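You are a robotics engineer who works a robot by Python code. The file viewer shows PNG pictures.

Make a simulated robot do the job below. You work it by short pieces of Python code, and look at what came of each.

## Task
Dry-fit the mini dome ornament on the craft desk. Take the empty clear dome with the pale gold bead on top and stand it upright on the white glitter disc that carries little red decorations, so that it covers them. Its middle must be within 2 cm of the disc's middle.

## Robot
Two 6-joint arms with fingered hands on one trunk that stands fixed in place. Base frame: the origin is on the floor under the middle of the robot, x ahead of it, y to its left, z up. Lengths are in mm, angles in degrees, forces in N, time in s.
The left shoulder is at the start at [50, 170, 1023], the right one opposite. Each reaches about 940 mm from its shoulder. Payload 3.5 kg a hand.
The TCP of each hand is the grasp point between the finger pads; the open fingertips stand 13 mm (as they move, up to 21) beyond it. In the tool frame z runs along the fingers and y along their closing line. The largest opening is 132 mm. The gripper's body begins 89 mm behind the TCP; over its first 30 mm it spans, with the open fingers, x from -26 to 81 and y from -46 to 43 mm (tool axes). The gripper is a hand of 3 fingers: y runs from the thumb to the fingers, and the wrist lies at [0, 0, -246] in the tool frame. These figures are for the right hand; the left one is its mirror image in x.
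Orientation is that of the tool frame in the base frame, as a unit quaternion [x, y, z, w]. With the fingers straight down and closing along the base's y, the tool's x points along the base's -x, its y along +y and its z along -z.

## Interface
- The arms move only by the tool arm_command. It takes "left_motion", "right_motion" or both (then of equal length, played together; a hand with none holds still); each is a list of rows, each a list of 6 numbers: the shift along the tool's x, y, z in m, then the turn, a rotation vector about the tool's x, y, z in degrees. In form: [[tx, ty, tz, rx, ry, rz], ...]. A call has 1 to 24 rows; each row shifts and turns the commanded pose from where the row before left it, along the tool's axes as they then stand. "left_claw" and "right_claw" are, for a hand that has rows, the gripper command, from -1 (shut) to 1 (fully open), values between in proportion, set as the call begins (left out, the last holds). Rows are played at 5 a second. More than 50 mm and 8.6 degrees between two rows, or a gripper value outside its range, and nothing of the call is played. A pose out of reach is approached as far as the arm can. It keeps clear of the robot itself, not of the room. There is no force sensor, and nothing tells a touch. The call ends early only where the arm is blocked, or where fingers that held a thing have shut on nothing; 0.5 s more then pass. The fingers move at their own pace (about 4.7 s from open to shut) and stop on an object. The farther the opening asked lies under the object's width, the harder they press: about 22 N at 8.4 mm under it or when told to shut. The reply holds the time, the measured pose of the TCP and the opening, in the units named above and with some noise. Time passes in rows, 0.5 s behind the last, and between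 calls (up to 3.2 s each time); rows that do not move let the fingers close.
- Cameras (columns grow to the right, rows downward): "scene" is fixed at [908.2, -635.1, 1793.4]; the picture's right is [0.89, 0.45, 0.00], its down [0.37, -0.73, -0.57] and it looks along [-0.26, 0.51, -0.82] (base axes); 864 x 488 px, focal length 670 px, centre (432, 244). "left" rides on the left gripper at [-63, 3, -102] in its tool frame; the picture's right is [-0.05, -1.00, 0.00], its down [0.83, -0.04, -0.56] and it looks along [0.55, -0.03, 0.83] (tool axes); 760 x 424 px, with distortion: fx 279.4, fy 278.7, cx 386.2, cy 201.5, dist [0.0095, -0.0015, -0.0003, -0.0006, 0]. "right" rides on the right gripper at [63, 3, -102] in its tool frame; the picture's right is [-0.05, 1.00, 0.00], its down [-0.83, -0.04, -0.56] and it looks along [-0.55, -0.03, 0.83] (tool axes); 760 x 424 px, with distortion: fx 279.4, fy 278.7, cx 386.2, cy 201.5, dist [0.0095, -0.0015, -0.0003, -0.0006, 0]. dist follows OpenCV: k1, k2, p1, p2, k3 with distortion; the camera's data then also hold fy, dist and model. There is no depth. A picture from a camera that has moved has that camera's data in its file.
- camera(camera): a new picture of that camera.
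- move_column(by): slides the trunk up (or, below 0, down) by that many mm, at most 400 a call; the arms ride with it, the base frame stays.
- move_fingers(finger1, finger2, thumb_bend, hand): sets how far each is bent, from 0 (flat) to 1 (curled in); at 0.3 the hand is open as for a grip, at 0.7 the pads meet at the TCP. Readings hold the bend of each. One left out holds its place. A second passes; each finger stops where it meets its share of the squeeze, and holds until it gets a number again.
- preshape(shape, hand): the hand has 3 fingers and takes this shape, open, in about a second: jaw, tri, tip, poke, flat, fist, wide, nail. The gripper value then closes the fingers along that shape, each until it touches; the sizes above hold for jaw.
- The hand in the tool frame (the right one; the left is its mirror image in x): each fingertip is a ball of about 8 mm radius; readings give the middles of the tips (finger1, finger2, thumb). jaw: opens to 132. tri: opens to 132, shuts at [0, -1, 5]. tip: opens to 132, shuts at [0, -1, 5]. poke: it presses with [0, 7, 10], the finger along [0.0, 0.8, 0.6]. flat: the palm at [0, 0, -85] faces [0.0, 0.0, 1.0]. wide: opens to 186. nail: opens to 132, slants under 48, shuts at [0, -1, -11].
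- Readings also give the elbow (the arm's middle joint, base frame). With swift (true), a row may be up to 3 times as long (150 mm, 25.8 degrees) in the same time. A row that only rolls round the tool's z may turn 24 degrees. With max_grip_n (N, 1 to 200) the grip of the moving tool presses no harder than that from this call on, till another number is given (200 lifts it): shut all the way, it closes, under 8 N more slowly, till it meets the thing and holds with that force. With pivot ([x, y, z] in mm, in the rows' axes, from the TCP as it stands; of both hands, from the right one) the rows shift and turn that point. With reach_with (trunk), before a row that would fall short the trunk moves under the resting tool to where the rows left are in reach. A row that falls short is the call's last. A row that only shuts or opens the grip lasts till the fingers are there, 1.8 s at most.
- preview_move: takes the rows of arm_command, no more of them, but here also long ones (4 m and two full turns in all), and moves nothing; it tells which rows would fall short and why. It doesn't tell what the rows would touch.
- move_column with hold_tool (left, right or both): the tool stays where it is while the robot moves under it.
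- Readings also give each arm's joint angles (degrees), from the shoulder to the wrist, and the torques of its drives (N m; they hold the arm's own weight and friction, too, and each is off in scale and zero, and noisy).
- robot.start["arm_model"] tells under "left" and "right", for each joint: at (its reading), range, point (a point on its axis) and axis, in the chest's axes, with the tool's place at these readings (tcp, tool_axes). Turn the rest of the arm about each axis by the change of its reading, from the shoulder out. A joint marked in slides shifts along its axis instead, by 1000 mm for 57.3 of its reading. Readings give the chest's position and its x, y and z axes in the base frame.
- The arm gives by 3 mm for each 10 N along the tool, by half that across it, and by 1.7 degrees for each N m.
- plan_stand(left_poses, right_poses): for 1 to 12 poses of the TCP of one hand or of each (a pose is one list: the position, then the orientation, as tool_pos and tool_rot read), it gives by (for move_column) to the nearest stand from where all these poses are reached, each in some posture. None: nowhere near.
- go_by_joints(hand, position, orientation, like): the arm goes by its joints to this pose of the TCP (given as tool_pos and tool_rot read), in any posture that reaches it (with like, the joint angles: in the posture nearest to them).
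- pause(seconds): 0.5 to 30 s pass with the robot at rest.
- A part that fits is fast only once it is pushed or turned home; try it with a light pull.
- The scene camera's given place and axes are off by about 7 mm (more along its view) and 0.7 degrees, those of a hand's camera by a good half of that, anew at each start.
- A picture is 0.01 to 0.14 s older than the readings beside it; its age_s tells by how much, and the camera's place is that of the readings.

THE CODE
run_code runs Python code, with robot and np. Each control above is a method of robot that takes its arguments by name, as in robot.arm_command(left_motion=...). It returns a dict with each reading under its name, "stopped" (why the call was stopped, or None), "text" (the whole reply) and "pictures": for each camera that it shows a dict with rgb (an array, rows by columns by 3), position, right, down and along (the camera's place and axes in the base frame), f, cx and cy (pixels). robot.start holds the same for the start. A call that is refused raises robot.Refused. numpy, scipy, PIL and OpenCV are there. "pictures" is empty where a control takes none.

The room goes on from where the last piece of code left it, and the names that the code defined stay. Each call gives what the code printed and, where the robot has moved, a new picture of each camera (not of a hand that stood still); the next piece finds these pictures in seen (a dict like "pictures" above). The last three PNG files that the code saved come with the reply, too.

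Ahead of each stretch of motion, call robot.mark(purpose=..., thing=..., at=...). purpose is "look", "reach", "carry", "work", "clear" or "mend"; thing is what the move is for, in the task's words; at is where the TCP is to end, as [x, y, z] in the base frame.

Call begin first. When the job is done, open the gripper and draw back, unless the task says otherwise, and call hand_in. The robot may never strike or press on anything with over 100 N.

Request:
begin()

```text
The code runs in /workdir/runs/start0.
clock: 0.0
left_tool_pos: [641.5, 196.8, 977.6]
left_tool_rot: [0.0, 1.0, 0.0, 0.0]
left_width: 131.9
left_shape: jaw
left_bend: [0.3, 0.3, 0.3]
left_fingertips: [[-12.0, 74.0, 5.4], [11.5, 74.1, 4.9], [-0.9, -75.2, 4.0]]
left_joint angles: [2.7, 108.8, 0.0, 11.7, 0.0, -108.8, 87.3]
left_joint torques: [-0.31, 13.72, 0.04, 7.8, -0.15, 0.09, -0.22]
left_elbow: [547.6, 194.3, 1190.6]
right_tool_pos: [547.1, -280.1, 1012.8]
right_tool_rot: [0.0, 1.0, 0.0, 0.001]
right_width: 132.0
right_shape: jaw
right_bend: [0.3, 0.3, 0.3]
right_fingertips: [[12.0, 75.0, 5.0], [-12.7, 74.2, 5.0], [-0.5, -74.8, 3.7]]
right_joint angles: [12.4, 114.9, 0.0, 8.1, 0.0, -114.9, -102.4]
right_joint torques: [-0.53, 12.22, -0.66, 9.21, -0.04, -0.07, -0.01]
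right_elbow: [457.3, -261.7, 1217.6]
trunk travel left (down, up): [-508.0, 202.0]
chest position: [0.3, -0.5, 1022.3]
chest axes: [[1.0, -0.0002, -0.0002], [0.0002, 1.0, 0.0001], [0.0002, -0.0001, 1.0]]
at 0 s; pictures: scene, right, left
```

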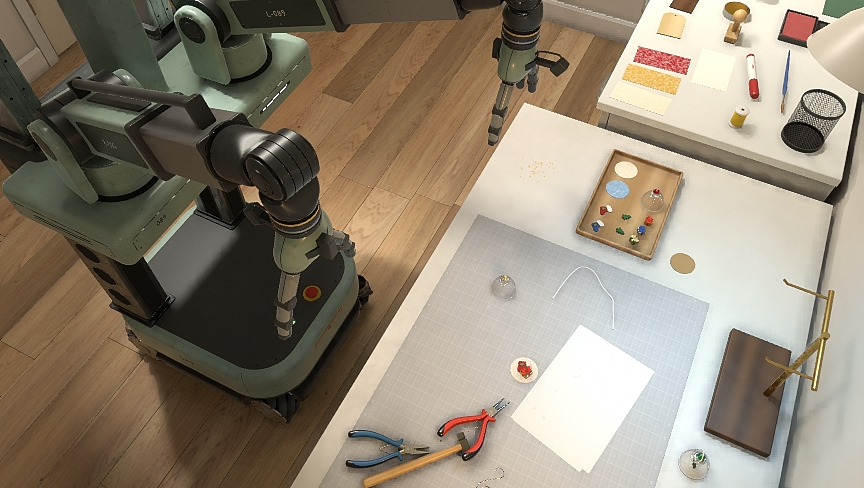

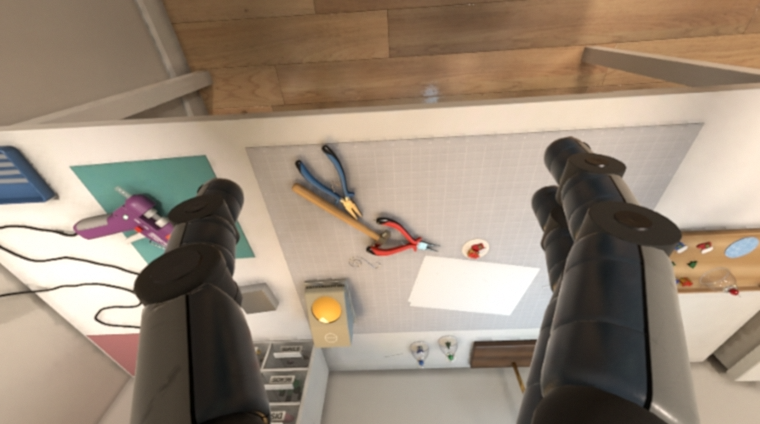

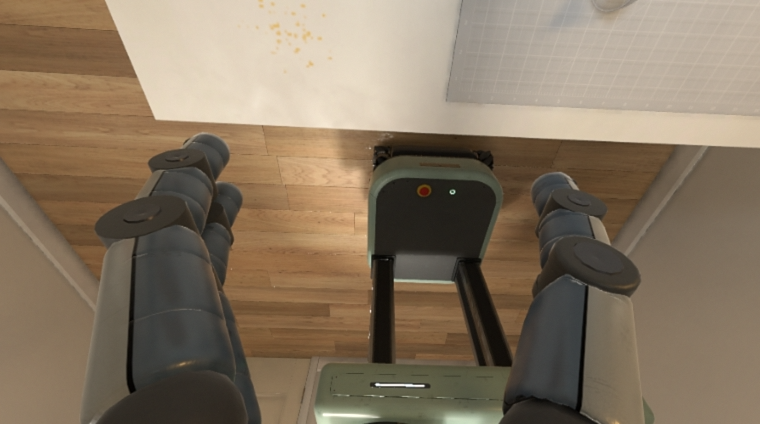

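```python
from PIL import Image
import cv2
S=robot.start
print(S.keys())
for k,p in S['pictures'].items():
    print(k,{a:b for a,b in p.items() if a!='rgb'})
print(S['arm_model'])
def crop(p,box,s,name):
    im=Image.fromarray(p['rgb']).crop(box)
    im=im.resize((im.width*s,im.height*s),Image.BICUBIC); im.save(name)
P=S['pictures']
crop(P['scene'],(470,255,570,395),7,'a.png')
crop(P['scene'],(570,140,710,280),6,'b.png')
crop(P['right'],(400,200,560,380),5,'c.png')
```

```text
dict_keys(['stopped', 'text', 'clock', 'left_tool_pos', 'left_tool_rot', 'left_width', 'left_shape', 'left_bend', 'left_fingertips', 'left_joint angles', 'left_joint torques', 'left_elbow', 'right_tool_pos', 'right_tool_rot', 'right_width', 'right_shape', 'right_bend', 'right_fingertips', 'right_joint angles', 'right_joint torques', 'right_elbow', 'trunk travel left (down, up)', 'chest position', 'chest axes', 'pictures', 'arm_model'])
scene {'position': array([ 908.2, -635.1, 1793.4]), 'right': array([0.8914, 0.4533, 0.    ]), 'down': array([ 0.3708, -0.7293, -0.575 ]), 'along': array([-0.2606,  0.5125, -0.8182]), 'f': 670.4, 'cx': 432.0, 'cy': 244.0, 'age_s': 0.055}
right {'position': array([ 483.3, -274.8, 1115. ]), 'right': array([ 5.320e-02,  9.986e-01, -5.000e-04]), 'down': array([ 0.8306, -0.044 ,  0.5552]), 'along': array([ 0.5543, -0.0299, -0.8317]), 'f': 279.4, 'cx': 386.2, 'cy': 201.5, 'fy': 278.7, 'dist': array([ 0.0095, -0.0015, -0.0003, -0.0006,  0.    ]), 'model': 'radial', 'age_s': 0.026}
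left {'position': array([ 702. ,  201.2, 1079.6]), 'right': array([ 5.150e-02, -9.987e-01,  7.000e-04]), 'down': array([-0.8307, -0.0424,  0.555 ]), 'along': array([-0.5543, -0.0292, -0.8319]), 'f': 279.4, 'cx': 386.2, 'cy': 201.5, 'fy': 278.7, 'dist': array([ 0.0095, -0.0015, -0.0003, -0.0006,  0.    ]), 'model': 'radial', 'age_s': 0.037}
{'left': {'at': [2.74, 108.79, 0.01, 11.72, 0.0, -108.78, 87.25], 'range': [[-107.0, 107.0], [38.0, 138.0], [0.0, 0.0], [0.0, 16.0], [-164.0, 164.0], [-115.0, 115.0], [-172.0, 172.0]], 'point': [[49.8, 170.1, -129.3], [49.8, 170.1, 0.7], [333.4, 183.7, 97.4], [545.8, 193.8, 169.8], [545.8, 193.8, 169.8], [640.4, 198.4, 202.0], [640.4, 198.4, 137.0]], 'axis': [[-0.0002, 0.0001, 1.0], [0.0478, -0.9989, 0.0001], [0.0, 0.0, 0.0], [0.9456, 0.0453, 0.3223], [-0.9456, -0.0453, -0.3223], [0.0478, -0.9989, 0.0], [-0.0003, 0.0, 1.0]], 'slides': [False, False, False, True, False, False, False], 'tcp': [640.5, 198.4, -44.3], 'tool_axes': [[-1.0, 0.0002, -0.0003], [0.0002, 1.0, 0.0], [0.0003, 0.0, -1.0]]}, 'right': {'at': [12.42, 114.95, 0.0, 8.1, 0.0, -114.95, -102.4], 'range': [[-107.0, 107.0], [38.0, 138.0], [0.0, 0.0], [0.0, 16.0], [-164.0, 164.0], [-115.0, 115.0], [-172.0, 172.0]], 'point': [[49.8, -169.9, -129.3], [49.8, -169.9, 0.7], [315.4, -228.4, 127.3], [458.3, -259.9, 195.5], [458.3, -259.9, 195.5], [546.9, -279.4, 237.7], [546.9, -279.4, 172.7]], 'axis': [[0.0002, -0.0001, -1.0], [-0.2151, -0.9766, 0.0], [0.0, 0.0, 0.0], [0.8854, -0.195, 0.422], [0.8854, -0.195, 0.422], [-0.2152, -0.9766, 0.0001], [0.0002, -0.0002, -1.0]], 'slides': [False, False, False, True, False, False, False], 'tcp': [546.9, -279.4, -8.7], 'tool_axes': [[-1.0, 0.0004, -0.0002], [0.0004, 1.0, -0.0002], [0.0002, -0.0002, -1.0]]}}
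at 0 s; pictures: a.png, b.png, c.png
```

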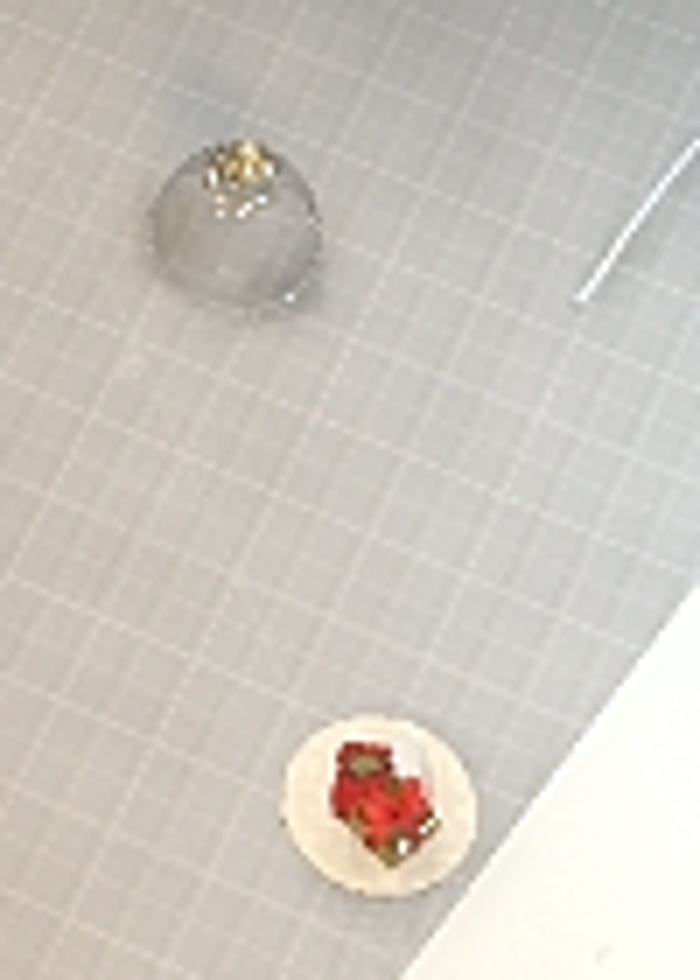

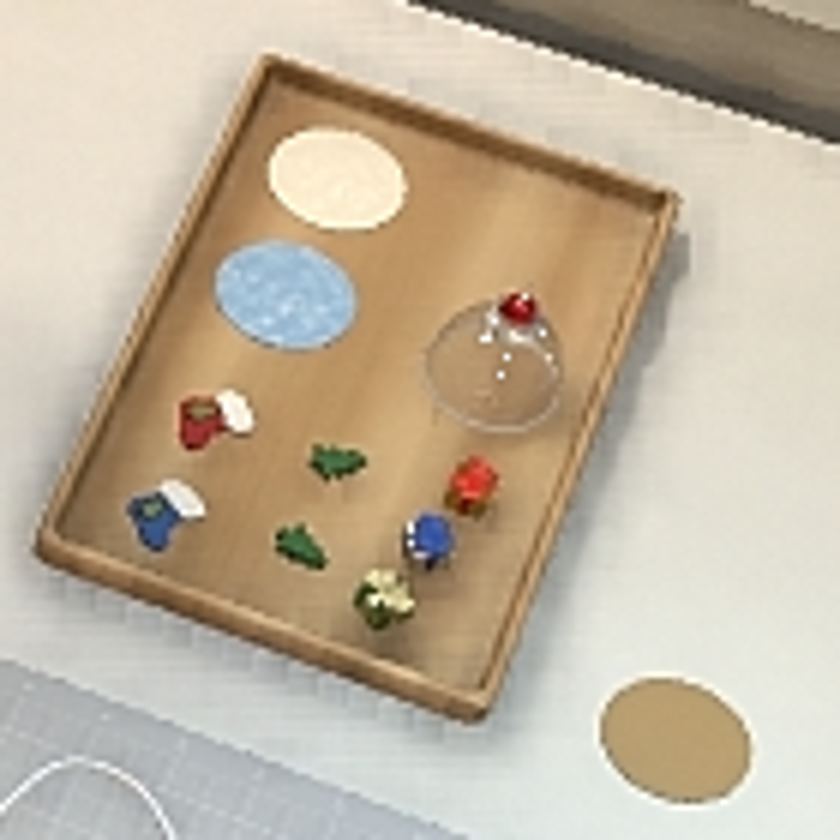

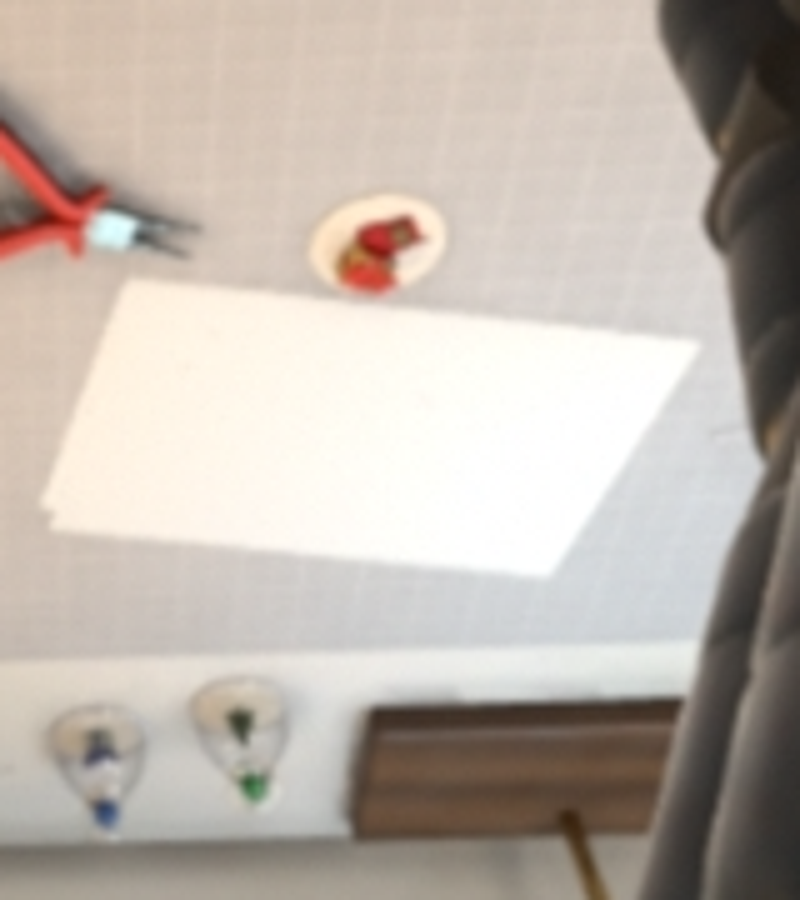

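```python
def ray(p,u,v):
    if 'dist' in p:
        K=np.array([[p['f'],0,p['cx']],[0,p['fy'],p['cy']],[0,0,1]])
        x,y=cv2.undistortPoints(np.array([[[u,v]]],float),K,np.array(p['dist']))[0,0]
    else:
        x,y=(u-p['cx'])/p['f'],(v-p['cy'])/p['f']
    d=x*np.array(p['right'])+y*np.array(p['down'])+np.array(p['along'])
    return np.array(p['position']),d/np.linalg.norm(d)
def tri(*rs):
    A=np.zeros((3,3));b=np.zeros(3)
    for o,d in rs:
        M=np.eye(3)-np.outer(d,d);A+=M;b+=M@o
    X=np.linalg.solve(A,b)
    return X.round(1),[round(float(np.linalg.norm(np.cross(X-o,d))),1) for o,d in rs]
def onz(p,u,v,z):
    o,d=ray(p,u,v);return (o+d*(z-o[2])/d[2])
def proj(p,X):
    X=np.atleast_2d(X)-np.array(p['position'])
    c=np.stack([X@np.array(p['right']),X@np.array(p['down']),X@np.array(p['along'])],1)
    if 'dist' in p:
        K=np.array([[p['f'],0,p['cx']],[0,p['fy'],p['cy']],[0,0,1]])
        return cv2.projectPoints(c,np.zeros(3),np.zeros(3),K,np.array(p['dist']))[0][:,0]
    return np.stack([c[:,0]/c[:,2]*p['f']+p['cx'],c[:,1]/c[:,2]*p['f']+p['cy']],1)
sc,R,L=P['scene'],P['right'],P['left']
print('disc',tri(ray(sc,524.4,370),ray(R,475.6,248.6)))
print('paper',tri(ray(sc,582,325),ray(R,539.8,268.8)))
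print('paper',tri(ray(sc,654,371),ray(R,509.8,315.4)))
print('paper',tri(ray(sc,511,418),ray(R,425.6,255.8)))
print('mat',tri(ray(sc,479,214),ray(R,702,123),ray(L,447,101)))
print('mat',tri(ray(R,702,123),ray(L,447,101)))
print('tab',tri(ray(sc,525,103),ray(L,155,119)))
crop(L,(560,0,680,60),8,'a.png')
crop(sc,(484,266,524,306),20,'b.png')
crop(sc,(670,438,720,488),16,'c.png')
```

```text
disc (array([ 831.8, -139.3,  752. ]), [3.1, 3.1])
paper (array([888.7, -15.1, 752.6]), [3.0, 3.0])
paper (array([1025.6,  -44.8,  755.5]), [2.8, 2.8])
paper (array([ 844.9, -226.4,  751.7]), [3.1, 3.1])
mat (array([624.4, 127.4, 751.1]), [3.1, 2.9, 0.3])
mat (array([624.1, 128.5, 753.4]), [0.8, 0.8])
tab (array([572.3, 499.4, 708.9]), [1.6, 1.6])
at 0 s; pictures: a.png, b.png, c.png
```

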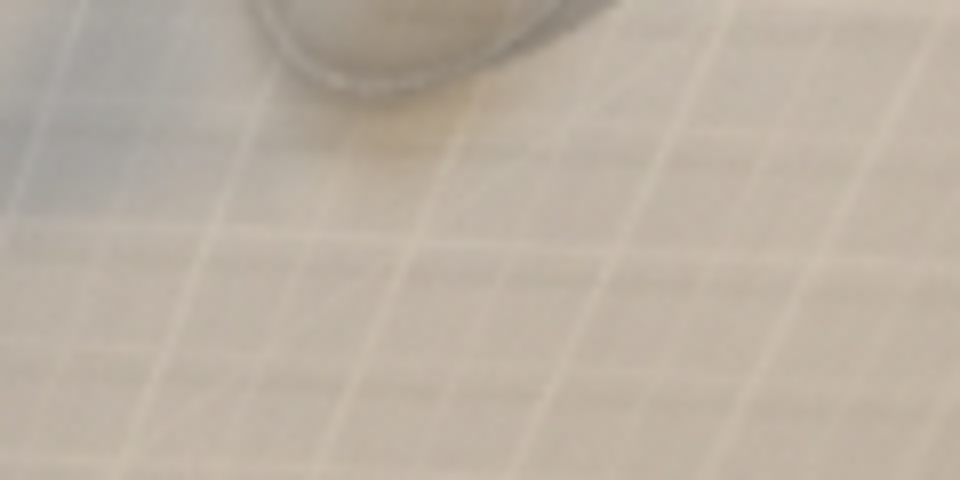

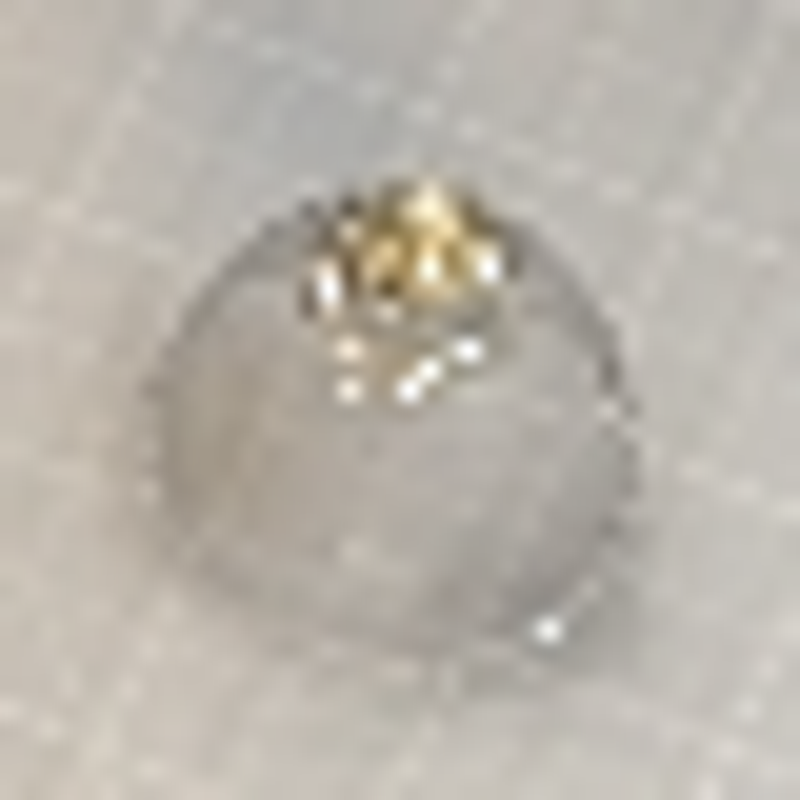

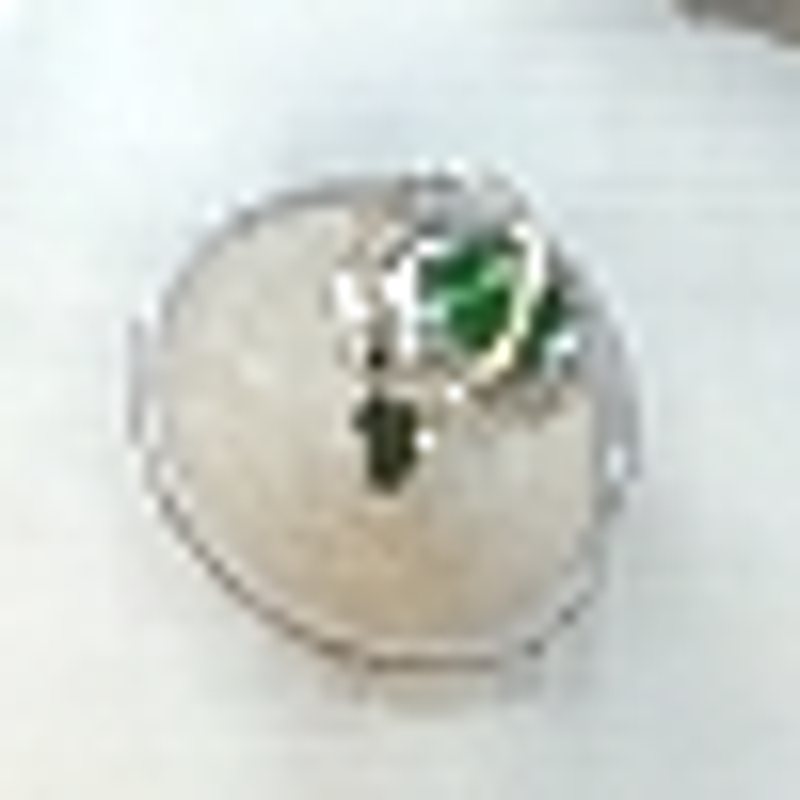

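```python
z0=752
print(onz(sc,525,103,750),onz(L,155,119,750))
for uv in [(484+150/20,266+460/20),(484+640/20,266+460/20),(484+400/20,266+660/20),(484+395/20,266+465/20)]:
    print(uv,onz(sc,*uv,z0))
for uv in [(560+255/8,0),(560+300/8,70/8),(560+370/8,97/8),(560+470/8,72/8),(560+565/8,5/8)]:
    print(uv,onz(L,*uv,z0))
for z in range(770,815,5): print(z,onz(sc,484+425/20,266+245/20,z))
print('disc',onz(sc,524.4,370,z0),onz(R,475.6,248.6,z0), onz(sc,470+283/7,370,z0),onz(sc,470+478/7,370,z0))
print(robot.plan_stand(right_poses=[[735,10,770,0,1,0,0],[832,-139,770,0,1,0,0],[735,10,900,0,1,0,0]])['text'])
print(robot.plan_stand(left_poses=[[735,10,770,0,1,0,0],[832,-139,770,0,1,0,0],[735,10,900,0,1,0,0]])['text'])
crop(R,(400,325,470,375),14,'a.png')
crop(R,(690,255,760,305),14,'b.png')
crop(sc,(634,180,674,220),20,'c.png')
```

```text
[586.5752442 455.4468322 750.       ] [585.21604523 467.10282902 750.        ]
(491.5, 289.0) [717.86417067 -22.77885128 752.        ]
(516.0, 289.0) [757.45956468  -2.64356734 752.        ]
(504.0, 299.0) [746.40825048 -31.76786704 752.        ]
(503.75, 289.25) [737.87256254 -13.1974098  752.        ]
(591.875, 0) [723.05127386   6.97210442 752.        ]
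(597.5, 8.75) [716.65720084  -1.5640504  752.        ]
(606.25, 12.125) [714.43470393 -11.24802438 752.        ]
(618.75, 9.0) [717.40737622 -21.97797985 752.        ]
(630.625, 0.625) [724.27767213 -29.80088858 752.        ]
770 [734.01535341  -1.47023948 770.        ]
775 [734.86636302  -4.56594869 775.        ]
780 [735.71737263  -7.6616579  780.        ]
785 [736.56838224 -10.75736711 785.        ]
790 [737.41939185 -13.85307631 790.        ]
795 [738.27040145 -16.94878552 795.        ]
800 [739.12141106 -20.04449473 800.        ]
805 [739.97242067 -23.14020393 805.        ]
810 [740.82343028 -26.23591314 810.        ]
disc [ 831.6928364  -142.76314479  752.        ] [ 833.28456478 -136.08984516  752.        ] [ 810.80663298 -153.38432048  752.        ] [ 852.4509036  -132.20712969  752.        ]
by: None
by: None
at 0 s; pictures: scene, a.png, b.png, c.png
```

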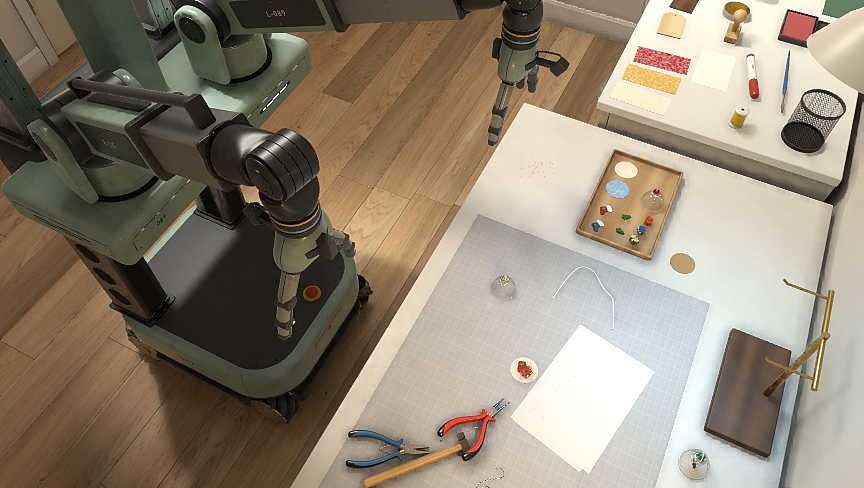

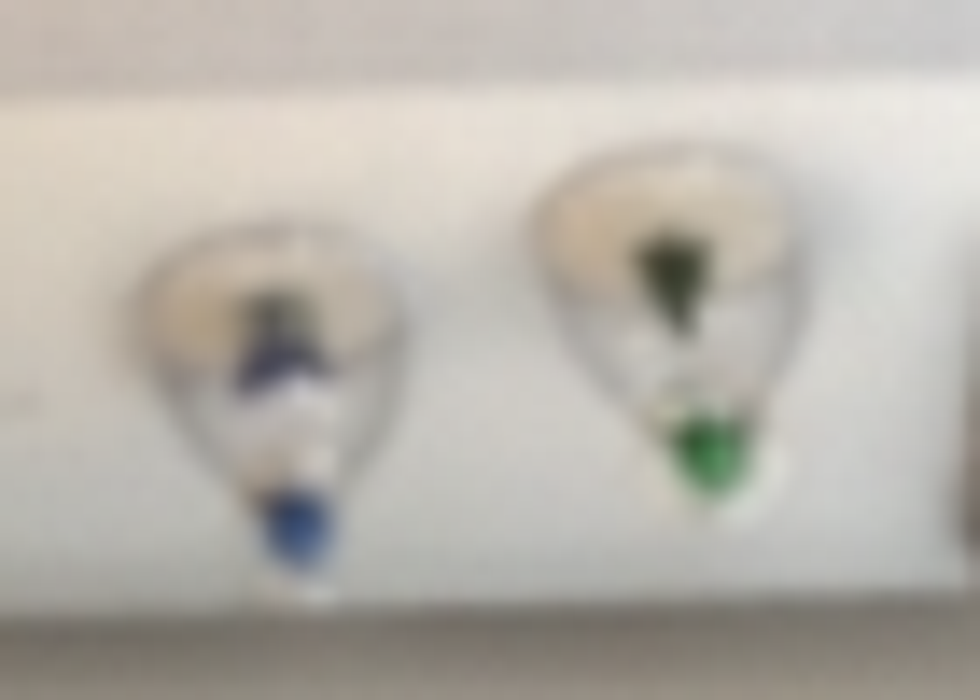

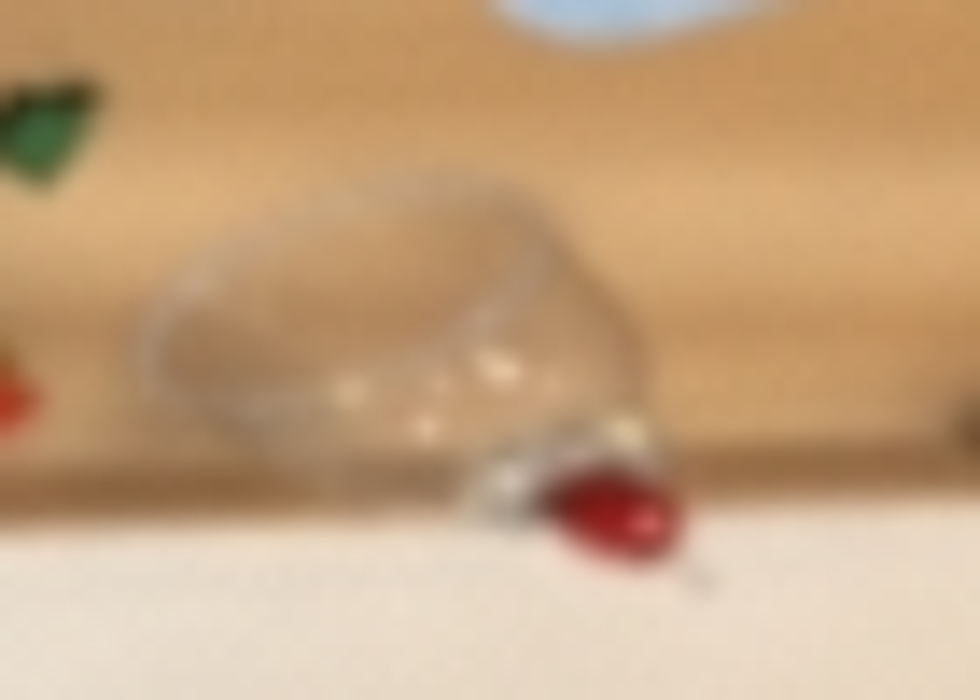

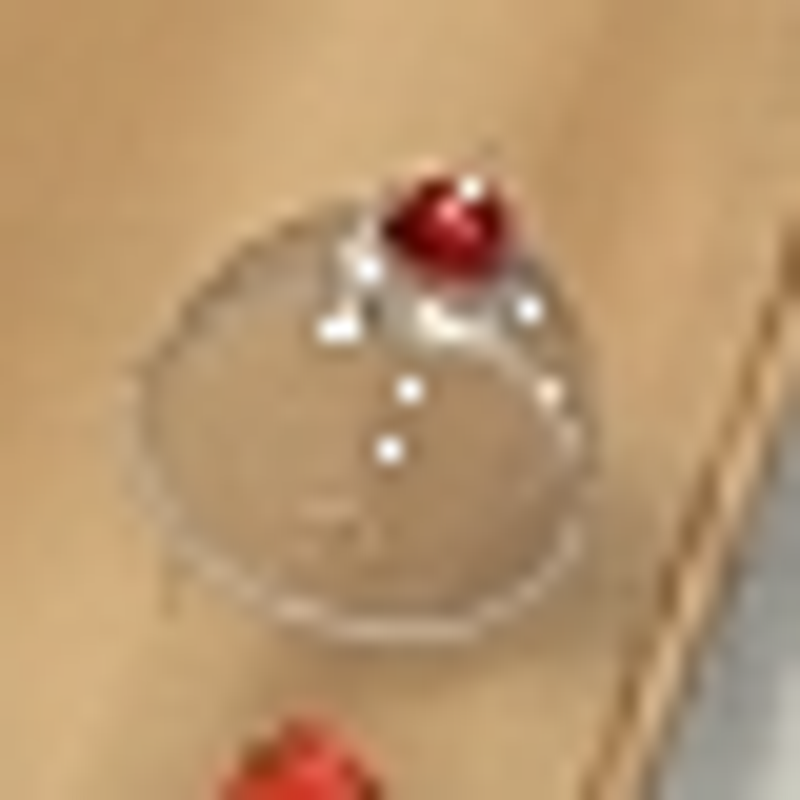

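```python
from scipy.spatial.transform import Rotation as Ro, Slerp
R0=Ro.from_quat([0,1,0,0])
def ori(tilt,yaw=0,roll=0):
    return Ro.from_euler('z',yaw,degrees=True)*Ro.from_euler('y',-tilt,degrees=True)*R0*Ro.from_euler('z',roll,degrees=True)
def rows_from(poses):
    out=[]
    for (p,r),(q,s) in zip(poses[:-1],poses[1:]):
        out.append([*map(float,r.inv().apply(np.array(q)-np.array(p))/1000),*map(float,(r.inv()*s).as_rotvec(degrees=True))])
    return out
cur=(np.array(S['right_tool_pos']),Ro.from_quat(S['right_tool_rot']))
for t in (20,21,22,23,24,26):
    r=ori(t,2,10); z=r.apply([0,0,1])
    g=np.array([737,-10,764])-11*z; d=np.array([833,-138,766])-11*z
    res=robot.preview_move(right_motion=rows_from([cur,(g-70*z,r),(g,r),(g+[0,0,50],r),(d+[0,0,50],r),(d,r)]))
    print(t,np.linalg.norm(d-246*z-[50,-170,1023]).round(),res['text'])
```

```text
20 696.0 every row is in reach
right fingertips at the last pose, as now bent (base frame): [[829.0, -63.0, 772.0], [851.0, -66.0, 780.0], [821.0, -212.0, 768.0]]
21 692.0 every row is in reach
right fingertips at the last pose, as now bent (base frame): [[829.0, -63.0, 772.0], [851.0, -66.0, 780.0], [820.0, -212.0, 768.0]]
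22 688.0 every row is in reach
right fingertips at the last pose, as now bent (base frame): [[829.0, -63.0, 772.0], [851.0, -66.0, 781.0], [820.0, -212.0, 768.0]]
23 684.0 every row is in reach
right fingertips at the last pose, as now bent (base frame): [[829.0, -63.0, 772.0], [851.0, -66.0, 781.0], [820.0, -212.0, 767.0]]
24 679.0 every row is in reach
right fingertips at the last pose, as now bent (base frame): [[829.0, -63.0, 772.0], [850.0, -66.0, 781.0], [820.0, -212.0, 767.0]]
26 671.0 every row is in reach
right fingertips at the last pose, as now bent (base frame): [[828.0, -63.0, 772.0], [850.0, -66.0, 782.0], [820.0, -212.0, 767.0]]
at 0 s; pictures: scene
```

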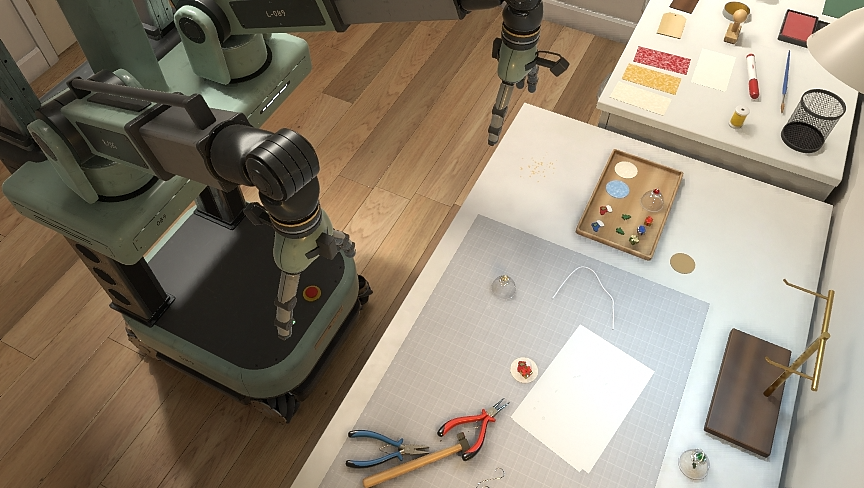

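```python
def line(a,b,n,ease=True):
    sl=Slerp([0,1],Ro.concatenate([a[1],b[1]]))
    ts=np.linspace(0,1,n+1)
    if ease: ts=ts*ts*(3-2*ts)
    return [(np.array(a[0])*(1-t)+np.array(b[0])*t,sl(min(1,t))) for t in ts]
def pose(res): return (np.array(res['right_tool_pos']),Ro.from_quat(res['right_tool_rot']))
def show(res):
    print(res['stopped'],*[f"\n{k}: {res[k]}" for k in res if k.startswith('right_') or k in('clock','chest position')])
    p,r=pose(res); print('tips',(p+r.apply(res['right_fingertips'])).round(1).tolist())
RG=ori(21,2,10); zt=RG.apply([0,0,1])
pre=np.array([737,-10,764])-(11+65)*zt
robot.mark(purpose='reach',thing='clear dome with the pale gold bead',at=pre.round(1).tolist())
r1=robot.arm_command(right_motion=rows_from(line(cur,(pre,RG),13)),right_claw=0.1)
cmd=(pre,RG)
show(r1)
R1=r1['pictures']['right']; print({a:b for a,b in R1.items() if a!='rgb'})
print(proj(R1,np.array([[737,-10,752],[737,-10,790],[833,-138,753.]])))
```

```text
None 
clock: 3.6 
right_tool_pos: [710.0, -10.7, 832.3] 
right_tool_rot: [0.068, 0.981, 0.019, 0.181] 
right_width: 72.4 
right_shape: jaw 
right_bend: [0.48, 0.48, 0.48] 
right_fingertips: [[12.1, 43.9, 4.7], [-12.0, 43.5, 5.7], [0.4, -45.3, 4.1]] 
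right_joint angles: [-15.3, 93.8, 0.0, 10.0, -4.9, -73.5, -66.2] 
right_joint torques: [-0.33, 14.38, -0.53, 1.69, -0.1, 0.31, 0.0] 
right_elbow: [524.4, -39.2, 1052.6] 
chest position: [0.4, -0.2, 1022.3]
tips [[706.0, 34.5, 826.4], [728.6, 30.8, 833.9], [705.4, -55.4, 825.5]]
Traceback (most recent call last):
  File "code5", line 17, in <module>
    R1=r1['pictures']['right']; print({a:b for a,b in R1.items() if a!='rgb'})
       ~~~~~~~~~~~~~~^^^^^^^^^
KeyError: 'right'
at 4 s; pictures: scene, right
```

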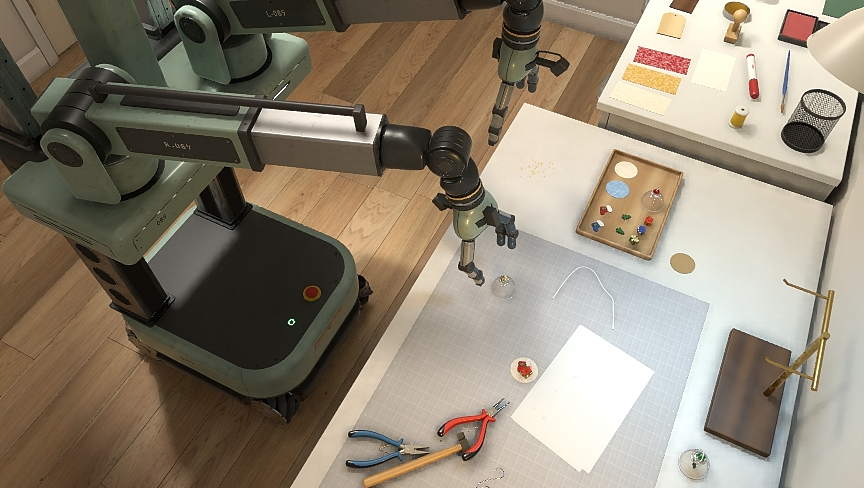

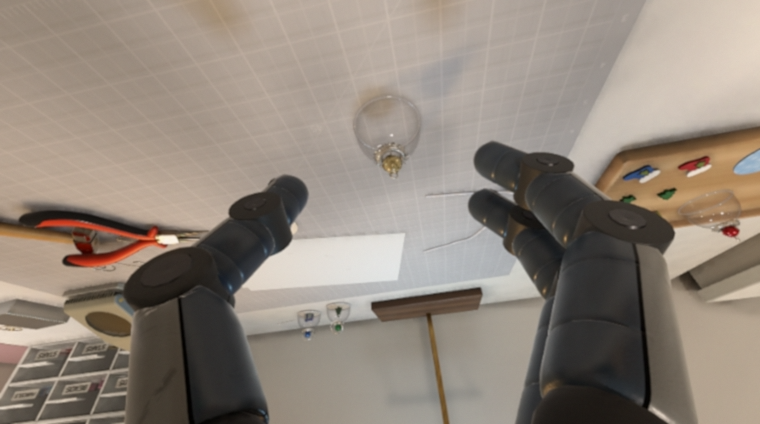

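```python
R1=seen['right']; sc1=seen['scene']; print({a:b for a,b in R1.items() if a!='rgb'})
print(proj(R1,np.array([[737,-10,752],[737,-10,790],[833,-138,753.]])))
p,r=pose(r1); tips=p+r.apply([[12,44,5],[-12,44,5],[0,-45,4]])
print(proj(R1,tips),proj(sc1,tips))
crop(R1,(338,85,438,185),10,'a.png')
crop(R1,(250,125,530,295),4,'b.png')
crop(R1,(560,110,760,260),5,'c.png')
```

```text
{'position': array([615.1,   1.6, 905.4]), 'right': array([0.174 , 0.9814, 0.0811]), 'down': array([ 0.5663, -0.167 ,  0.8071]), 'along': array([ 0.8056, -0.0945, -0.5848]), 'f': 279.4, 'cx': 386.2, 'cy': 201.5, 'fy': 278.7, 'dist': array([ 0.0095, -0.0015, -0.0003, -0.0006,  0.    ]), 'model': 'radial', 'age_s': 0.044}
[[382.31860276 123.50677521]
 [386.98025558 164.44277934]
 [273.88152898 225.3130965 ]]
[[486.44147027 158.74064031]
 [478.85638146 205.9749688 ]
 [282.16879152 193.78443703]] [[501.77004382 239.98159146]
 [513.0707618  243.26155104]
 [480.38204786 278.28594343]]
at 4 s; pictures: a.png, b.png, c.png
```

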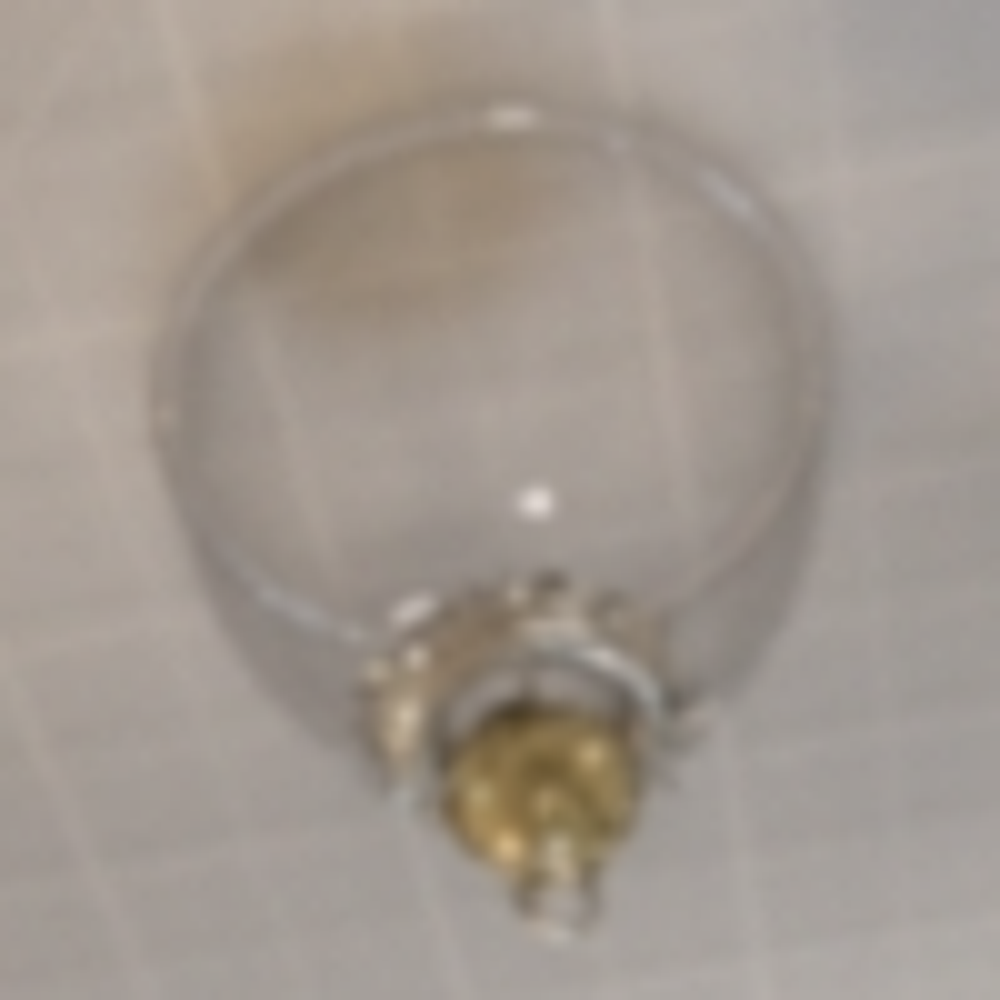

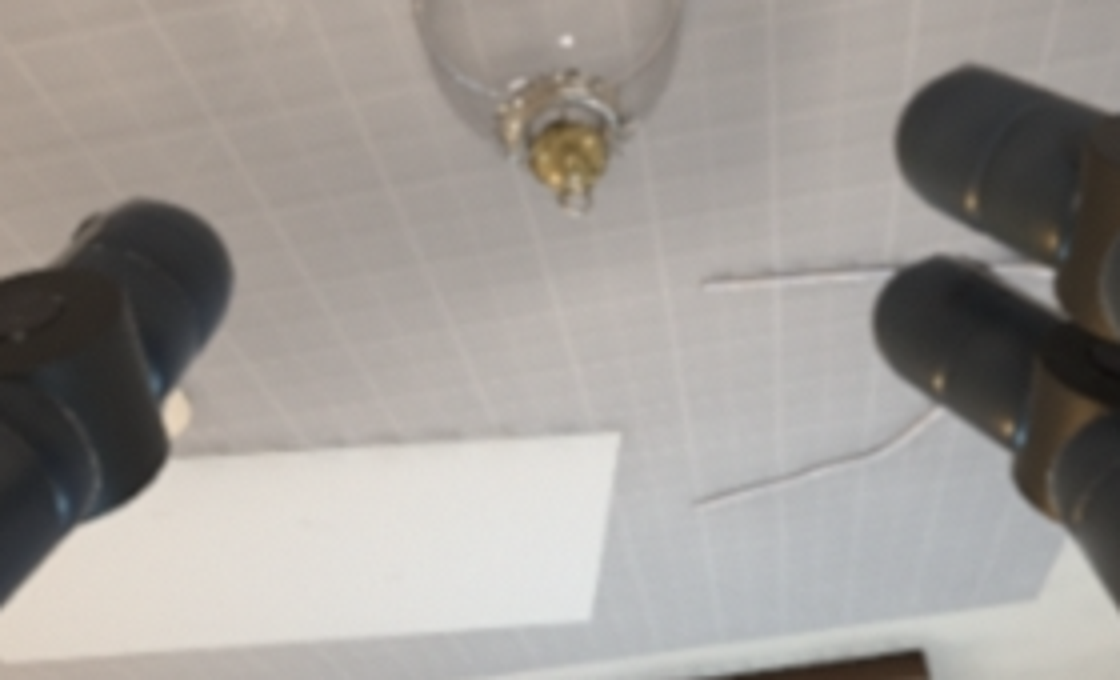

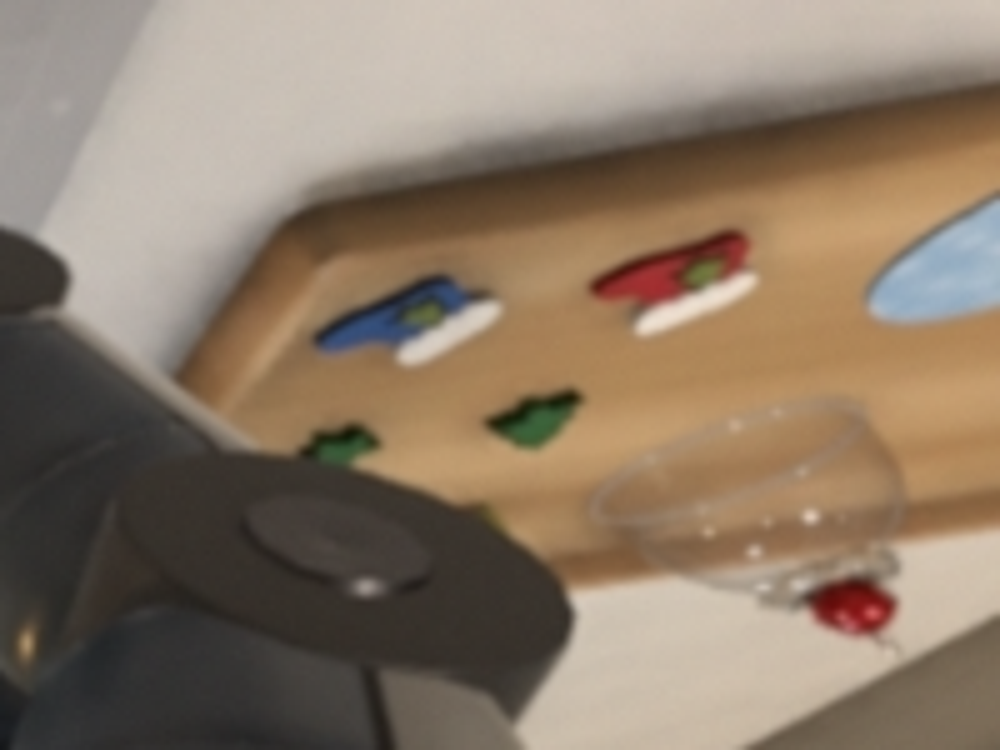

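```python
from scipy.optimize import least_squares
def corr(p,x):
    M=np.stack([p['right'],p['down'],p['along']],1)
    M2=M@Ro.from_rotvec(x[3:],degrees=True).as_matrix()
    q=dict(p); q['position']=np.array(p['position'])+M@x[:3]; q['right'],q['down'],q['along']=M2.T
    return q
views={'s':(sc,0),'R':(R,1),'R1':(R1,1),'L':(L,2)}
obs={
 'disc':({'s':(524.4,370),'R':(475.6,248.6)},1.5),
 'p1':({'s':(582,325),'R':(539.8,268.8),'R1':(250+621/4,125+433/4)},0.4),
 'p2':({'s':(654,371),'R':(509.8,315.4),'R1':(250+591/4,125+620/4)},0.4),
 'p3':({'s':(511,418),'R':(425.6,255.8)},0.4),
 'mat':({'s':(479,214),'R':(702,123),'L':(447,101)},0),
 'w1':({'s':(470+578/7,255+302/7),'R1':(250+703/4,125+286/4)},0.7),
 'w2':({'s':(613.5,328.5),'R1':(250+695/4,125+505/4)},0.7),
 'bead':({'s':(484+425/20,266+250/20),'R1':(338+54.3,85+79)},None),
 'red':({'s':(634+448/20,180+230/20),'R':(690+615/14,255+512/14),'R1':(560+853/5,110+606/5)},None),
 'green':({'s':(670+490/16,438+305/16),'R':(400+710/14,325+455/14),'R1':(338.5,327.5)},None),
}
tipsT=np.array([[12,44.2,5],[-12,44.2,5],[0,-45.2,4]])
known=[('R1',pre+RG.apply(t),uv) for t,uv in zip(tipsT,[(493.8,160),(486.3,206.5),(289,192.7)])]
def solve():
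    names=list(obs)
    X0=np.concatenate([np.zeros(18),[752]]+[tri(*[ray(views[v][0],*uv) for v,uv in obs[n][0].items()])[0] for n in names])
    def f(x):
        C={k:corr(p,x[6*i:6*i+6]) for k,(p,i) in views.items()}
        r=[x[:6]/[5,5,8,.5,.5,.5],x[6:12]/[2.5,2.5,3,.3,.3,.3],x[12:18]/[2.5,2.5,3,.3,.3,.3]]
        for j,n in enumerate(names):
            X=x[19+3*j:22+3*j]
            for v,uv in obs[n][0].items(): r.append((proj(C[v],X)[0]-uv)/0.6)
            if obs[n][1] is not None: r.append([(X[2]-x[18]-obs[n][1])/0.5])
        for v,X,uv in known: r.append((proj(C[v],X)[0]-uv)/1.5)
        return np.concatenate(r)
    s=least_squares(f,X0); sd=np.sqrt(np.diag(np.linalg.inv(s.jac.T@s.jac)))
    print('cost',s.cost,len(s.fun)-len(X0)); print(s.x[:18].reshape(3,6).round(2),'z',s.x[18].round(1),sd[18].round(1))
    for j,n in enumerate(names): print(n,s.x[19+3*j:22+3*j].round(1),sd[19+3*j:22+3*j].round(1))
    return s.x
xs=solve()
C1=corr(R1,xs[6:12]); zm=xs[18]
rim=[(15.3,40),(18,29),(24,20),(33,13.8),(42,10.8),(51,9.8),(62,12),(72,16.5),(79.5,24),(83.3,34)]
pts=np.array([onz(C1,338+a,85+b,zm+0.7) for a,b in rim])
s=least_squares(lambda c:np.hypot(*(pts[:,:2]-c[:2]).T)-c[2],[737,-10,22]); print(s.x,s.fun.round(1))
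dc=s.x
def overlay(p,box,sc_,curves,name):
    im=np.array(Image.fromarray(p['rgb']).crop(box).resize(((box[2]-box[0])*sc_,(box[3]-box[1])*sc_),Image.BICUBIC))
    for X,col in curves:
        uv=((proj(p,X)-box[:2])*sc_).round().astype(np.int32); cv2.polylines(im,[uv],False,col,1,cv2.LINE_AA)
    Image.fromarray(im).save(name)
def circ(c,r):
    a=np.linspace(0,2*np.pi,60); return np.array(c)+np.stack([r*np.cos(a),r*np.sin(a),0*a],1)
H=29
overlay(C1,(338,85,438,185),10,[(circ([dc[0],dc[1],zm+h],dc[2]*np.sqrt(1-(h/H)**2)),(255,0,0)) for h in (0.7,5,10,15,20,25)],'a.png')
```

```text
cost 6.634489319548563 32
[[-0.01 -1.01 -6.31  0.16  0.    0.04]
 [-2.92  2.21 -1.76  0.15 -0.08  0.04]
 [ 1.41  0.79 -0.04 -0.06  0.11  0.05]] z 755.6 1.0
disc [ 830.9 -141.3  757. ] [1.6 1.1 1.1]
p1 [888.5 -16.3 755.9] [1.6 0.8 1. ]
p2 [1026.6  -44.9  756.2] [1.9 1.  1.1]
p3 [ 843.9 -228.   756. ] [1.6 1.1 1.1]
mat [624.3 126.2 755.4] [1.3 1.5 1.1]
w1 [823.9  10.6 756.6] [1.5 0.7 1.1]
w2 [940.3   1.1 756.4] [1.8 0.9 1. ]
bead [736.8 -10.1 791.8] [1.5 0.5 1.4]
red [919.5 305.6 794.1] [2.  1.7 1.2]
green [1124.4 -169.1  790.7] [2.  1.3 1.6]
[736.57249705 -10.09277054  22.76804804] [-0.1 -0.2  0.2  0.2  0.1  0.1 -0.4 -0.2 -0.   0.3]
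at 4 s; pictures: a.png
```

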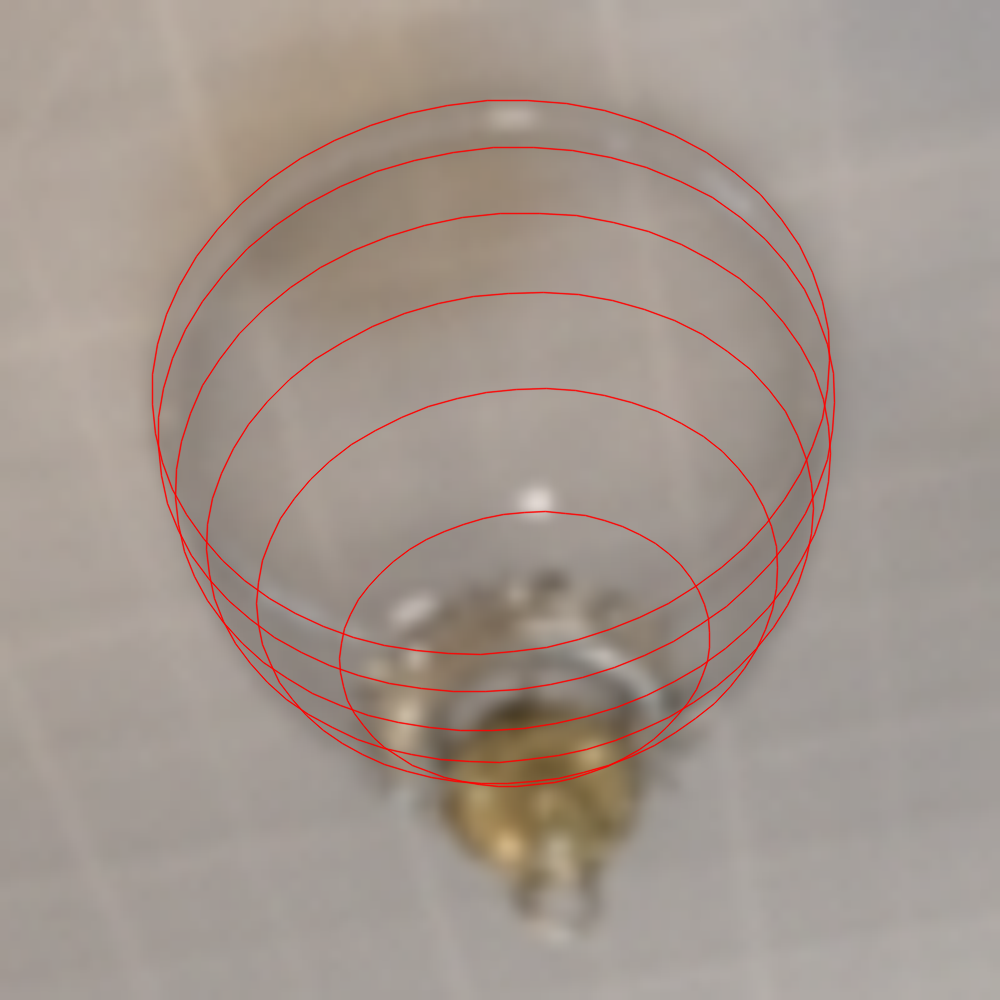

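```python
G=np.array([735.1,-10.0,772.6])
robot.mark(purpose='reach',thing='clear dome with the pale gold bead',at=G.tolist())
r2=robot.arm_command(right_motion=rows_from(line(cmd,(G,RG),7)),right_claw=-0.1)
cmd=(G,RG); show(r2)
```

```text
None 
clock: 5.5 
right_tool_pos: [732.2, -10.9, 772.5] 
right_tool_rot: [0.069, 0.981, 0.019, 0.181] 
right_width: 58.9 
right_shape: jaw 
right_bend: [0.52, 0.52, 0.52] 
right_fingertips: [[12.1, 38.1, 4.3], [-12.2, 38.0, 4.9], [0.2, -38.8, 3.4]] 
right_joint angles: [-14.7, 88.3, 0.0, 11.2, -4.8, -67.9, -66.3] 
right_joint torques: [-1.12, 14.67, -0.31, -0.81, -0.16, 0.36, 0.05] 
right_elbow: [548.7, -41.3, 1009.6] 
chest position: [0.5, -0.2, 1022.3]
tips [[727.4, 28.6, 766.6], [750.1, 25.0, 774.6], [728.2, -49.2, 766.8]]
at 5 s; pictures: scene, right
```

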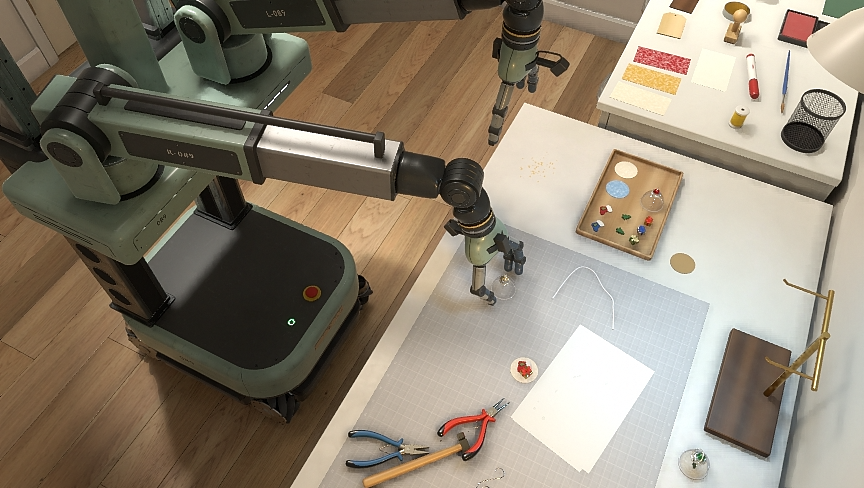

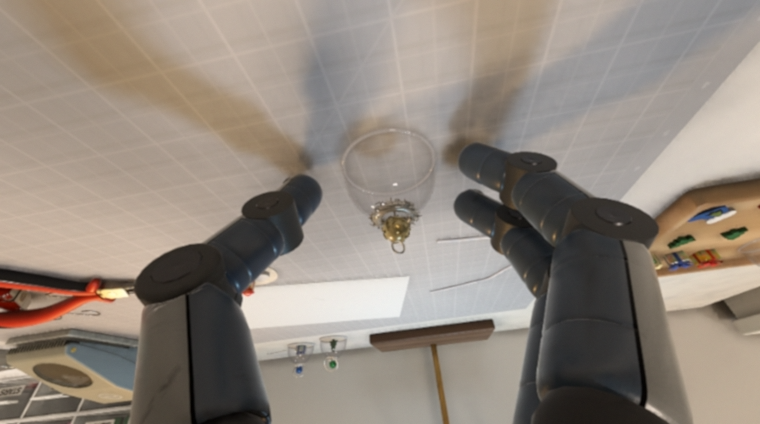

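```python
R2=seen['right']; print(R2['position'], G+RG.apply([63,3,-102]), R1['position'], pre+RG.apply([63,3,-102]))
c=robot.camera(camera='right'); print(c['text']); print(c['pictures']['right']['position'])
C2=corr(R2,xs[6:12])
overlay(C2,(320,120,460,260),7,[(circ([dc[0],dc[1],zm+h],dc[2]*np.sqrt(1-(h/H)**2)),(255,0,0)) for h in (0.7,)],'a.png')
crop(R2,(230,130,530,330),4,'b.png')
print(proj(C2,np.array([[736.8,-10.1,791.8],[888.5,-16.3,755.9],[1026.6,-44.9,756.2],[823.9,10.6,756.6],[940.3,1.1,756.4]])))
```

```text
[638.4   1.4 847.6] [6.40683140e+02 6.05618199e-01 8.45777711e+02] [615.1   1.6 905.4] [ 6.15363767e+02 -3.44903242e-01  9.08129823e+02]
taken
[638.4   1.4 847.6]
[[397.39006094 227.08664191]
 [410.48727249 275.59092677]
 [400.32192586 315.49305499]
 [437.71056327 239.9971708 ]
 [431.88489064 290.89441745]]
at 5 s; pictures: a.png, b.png
```

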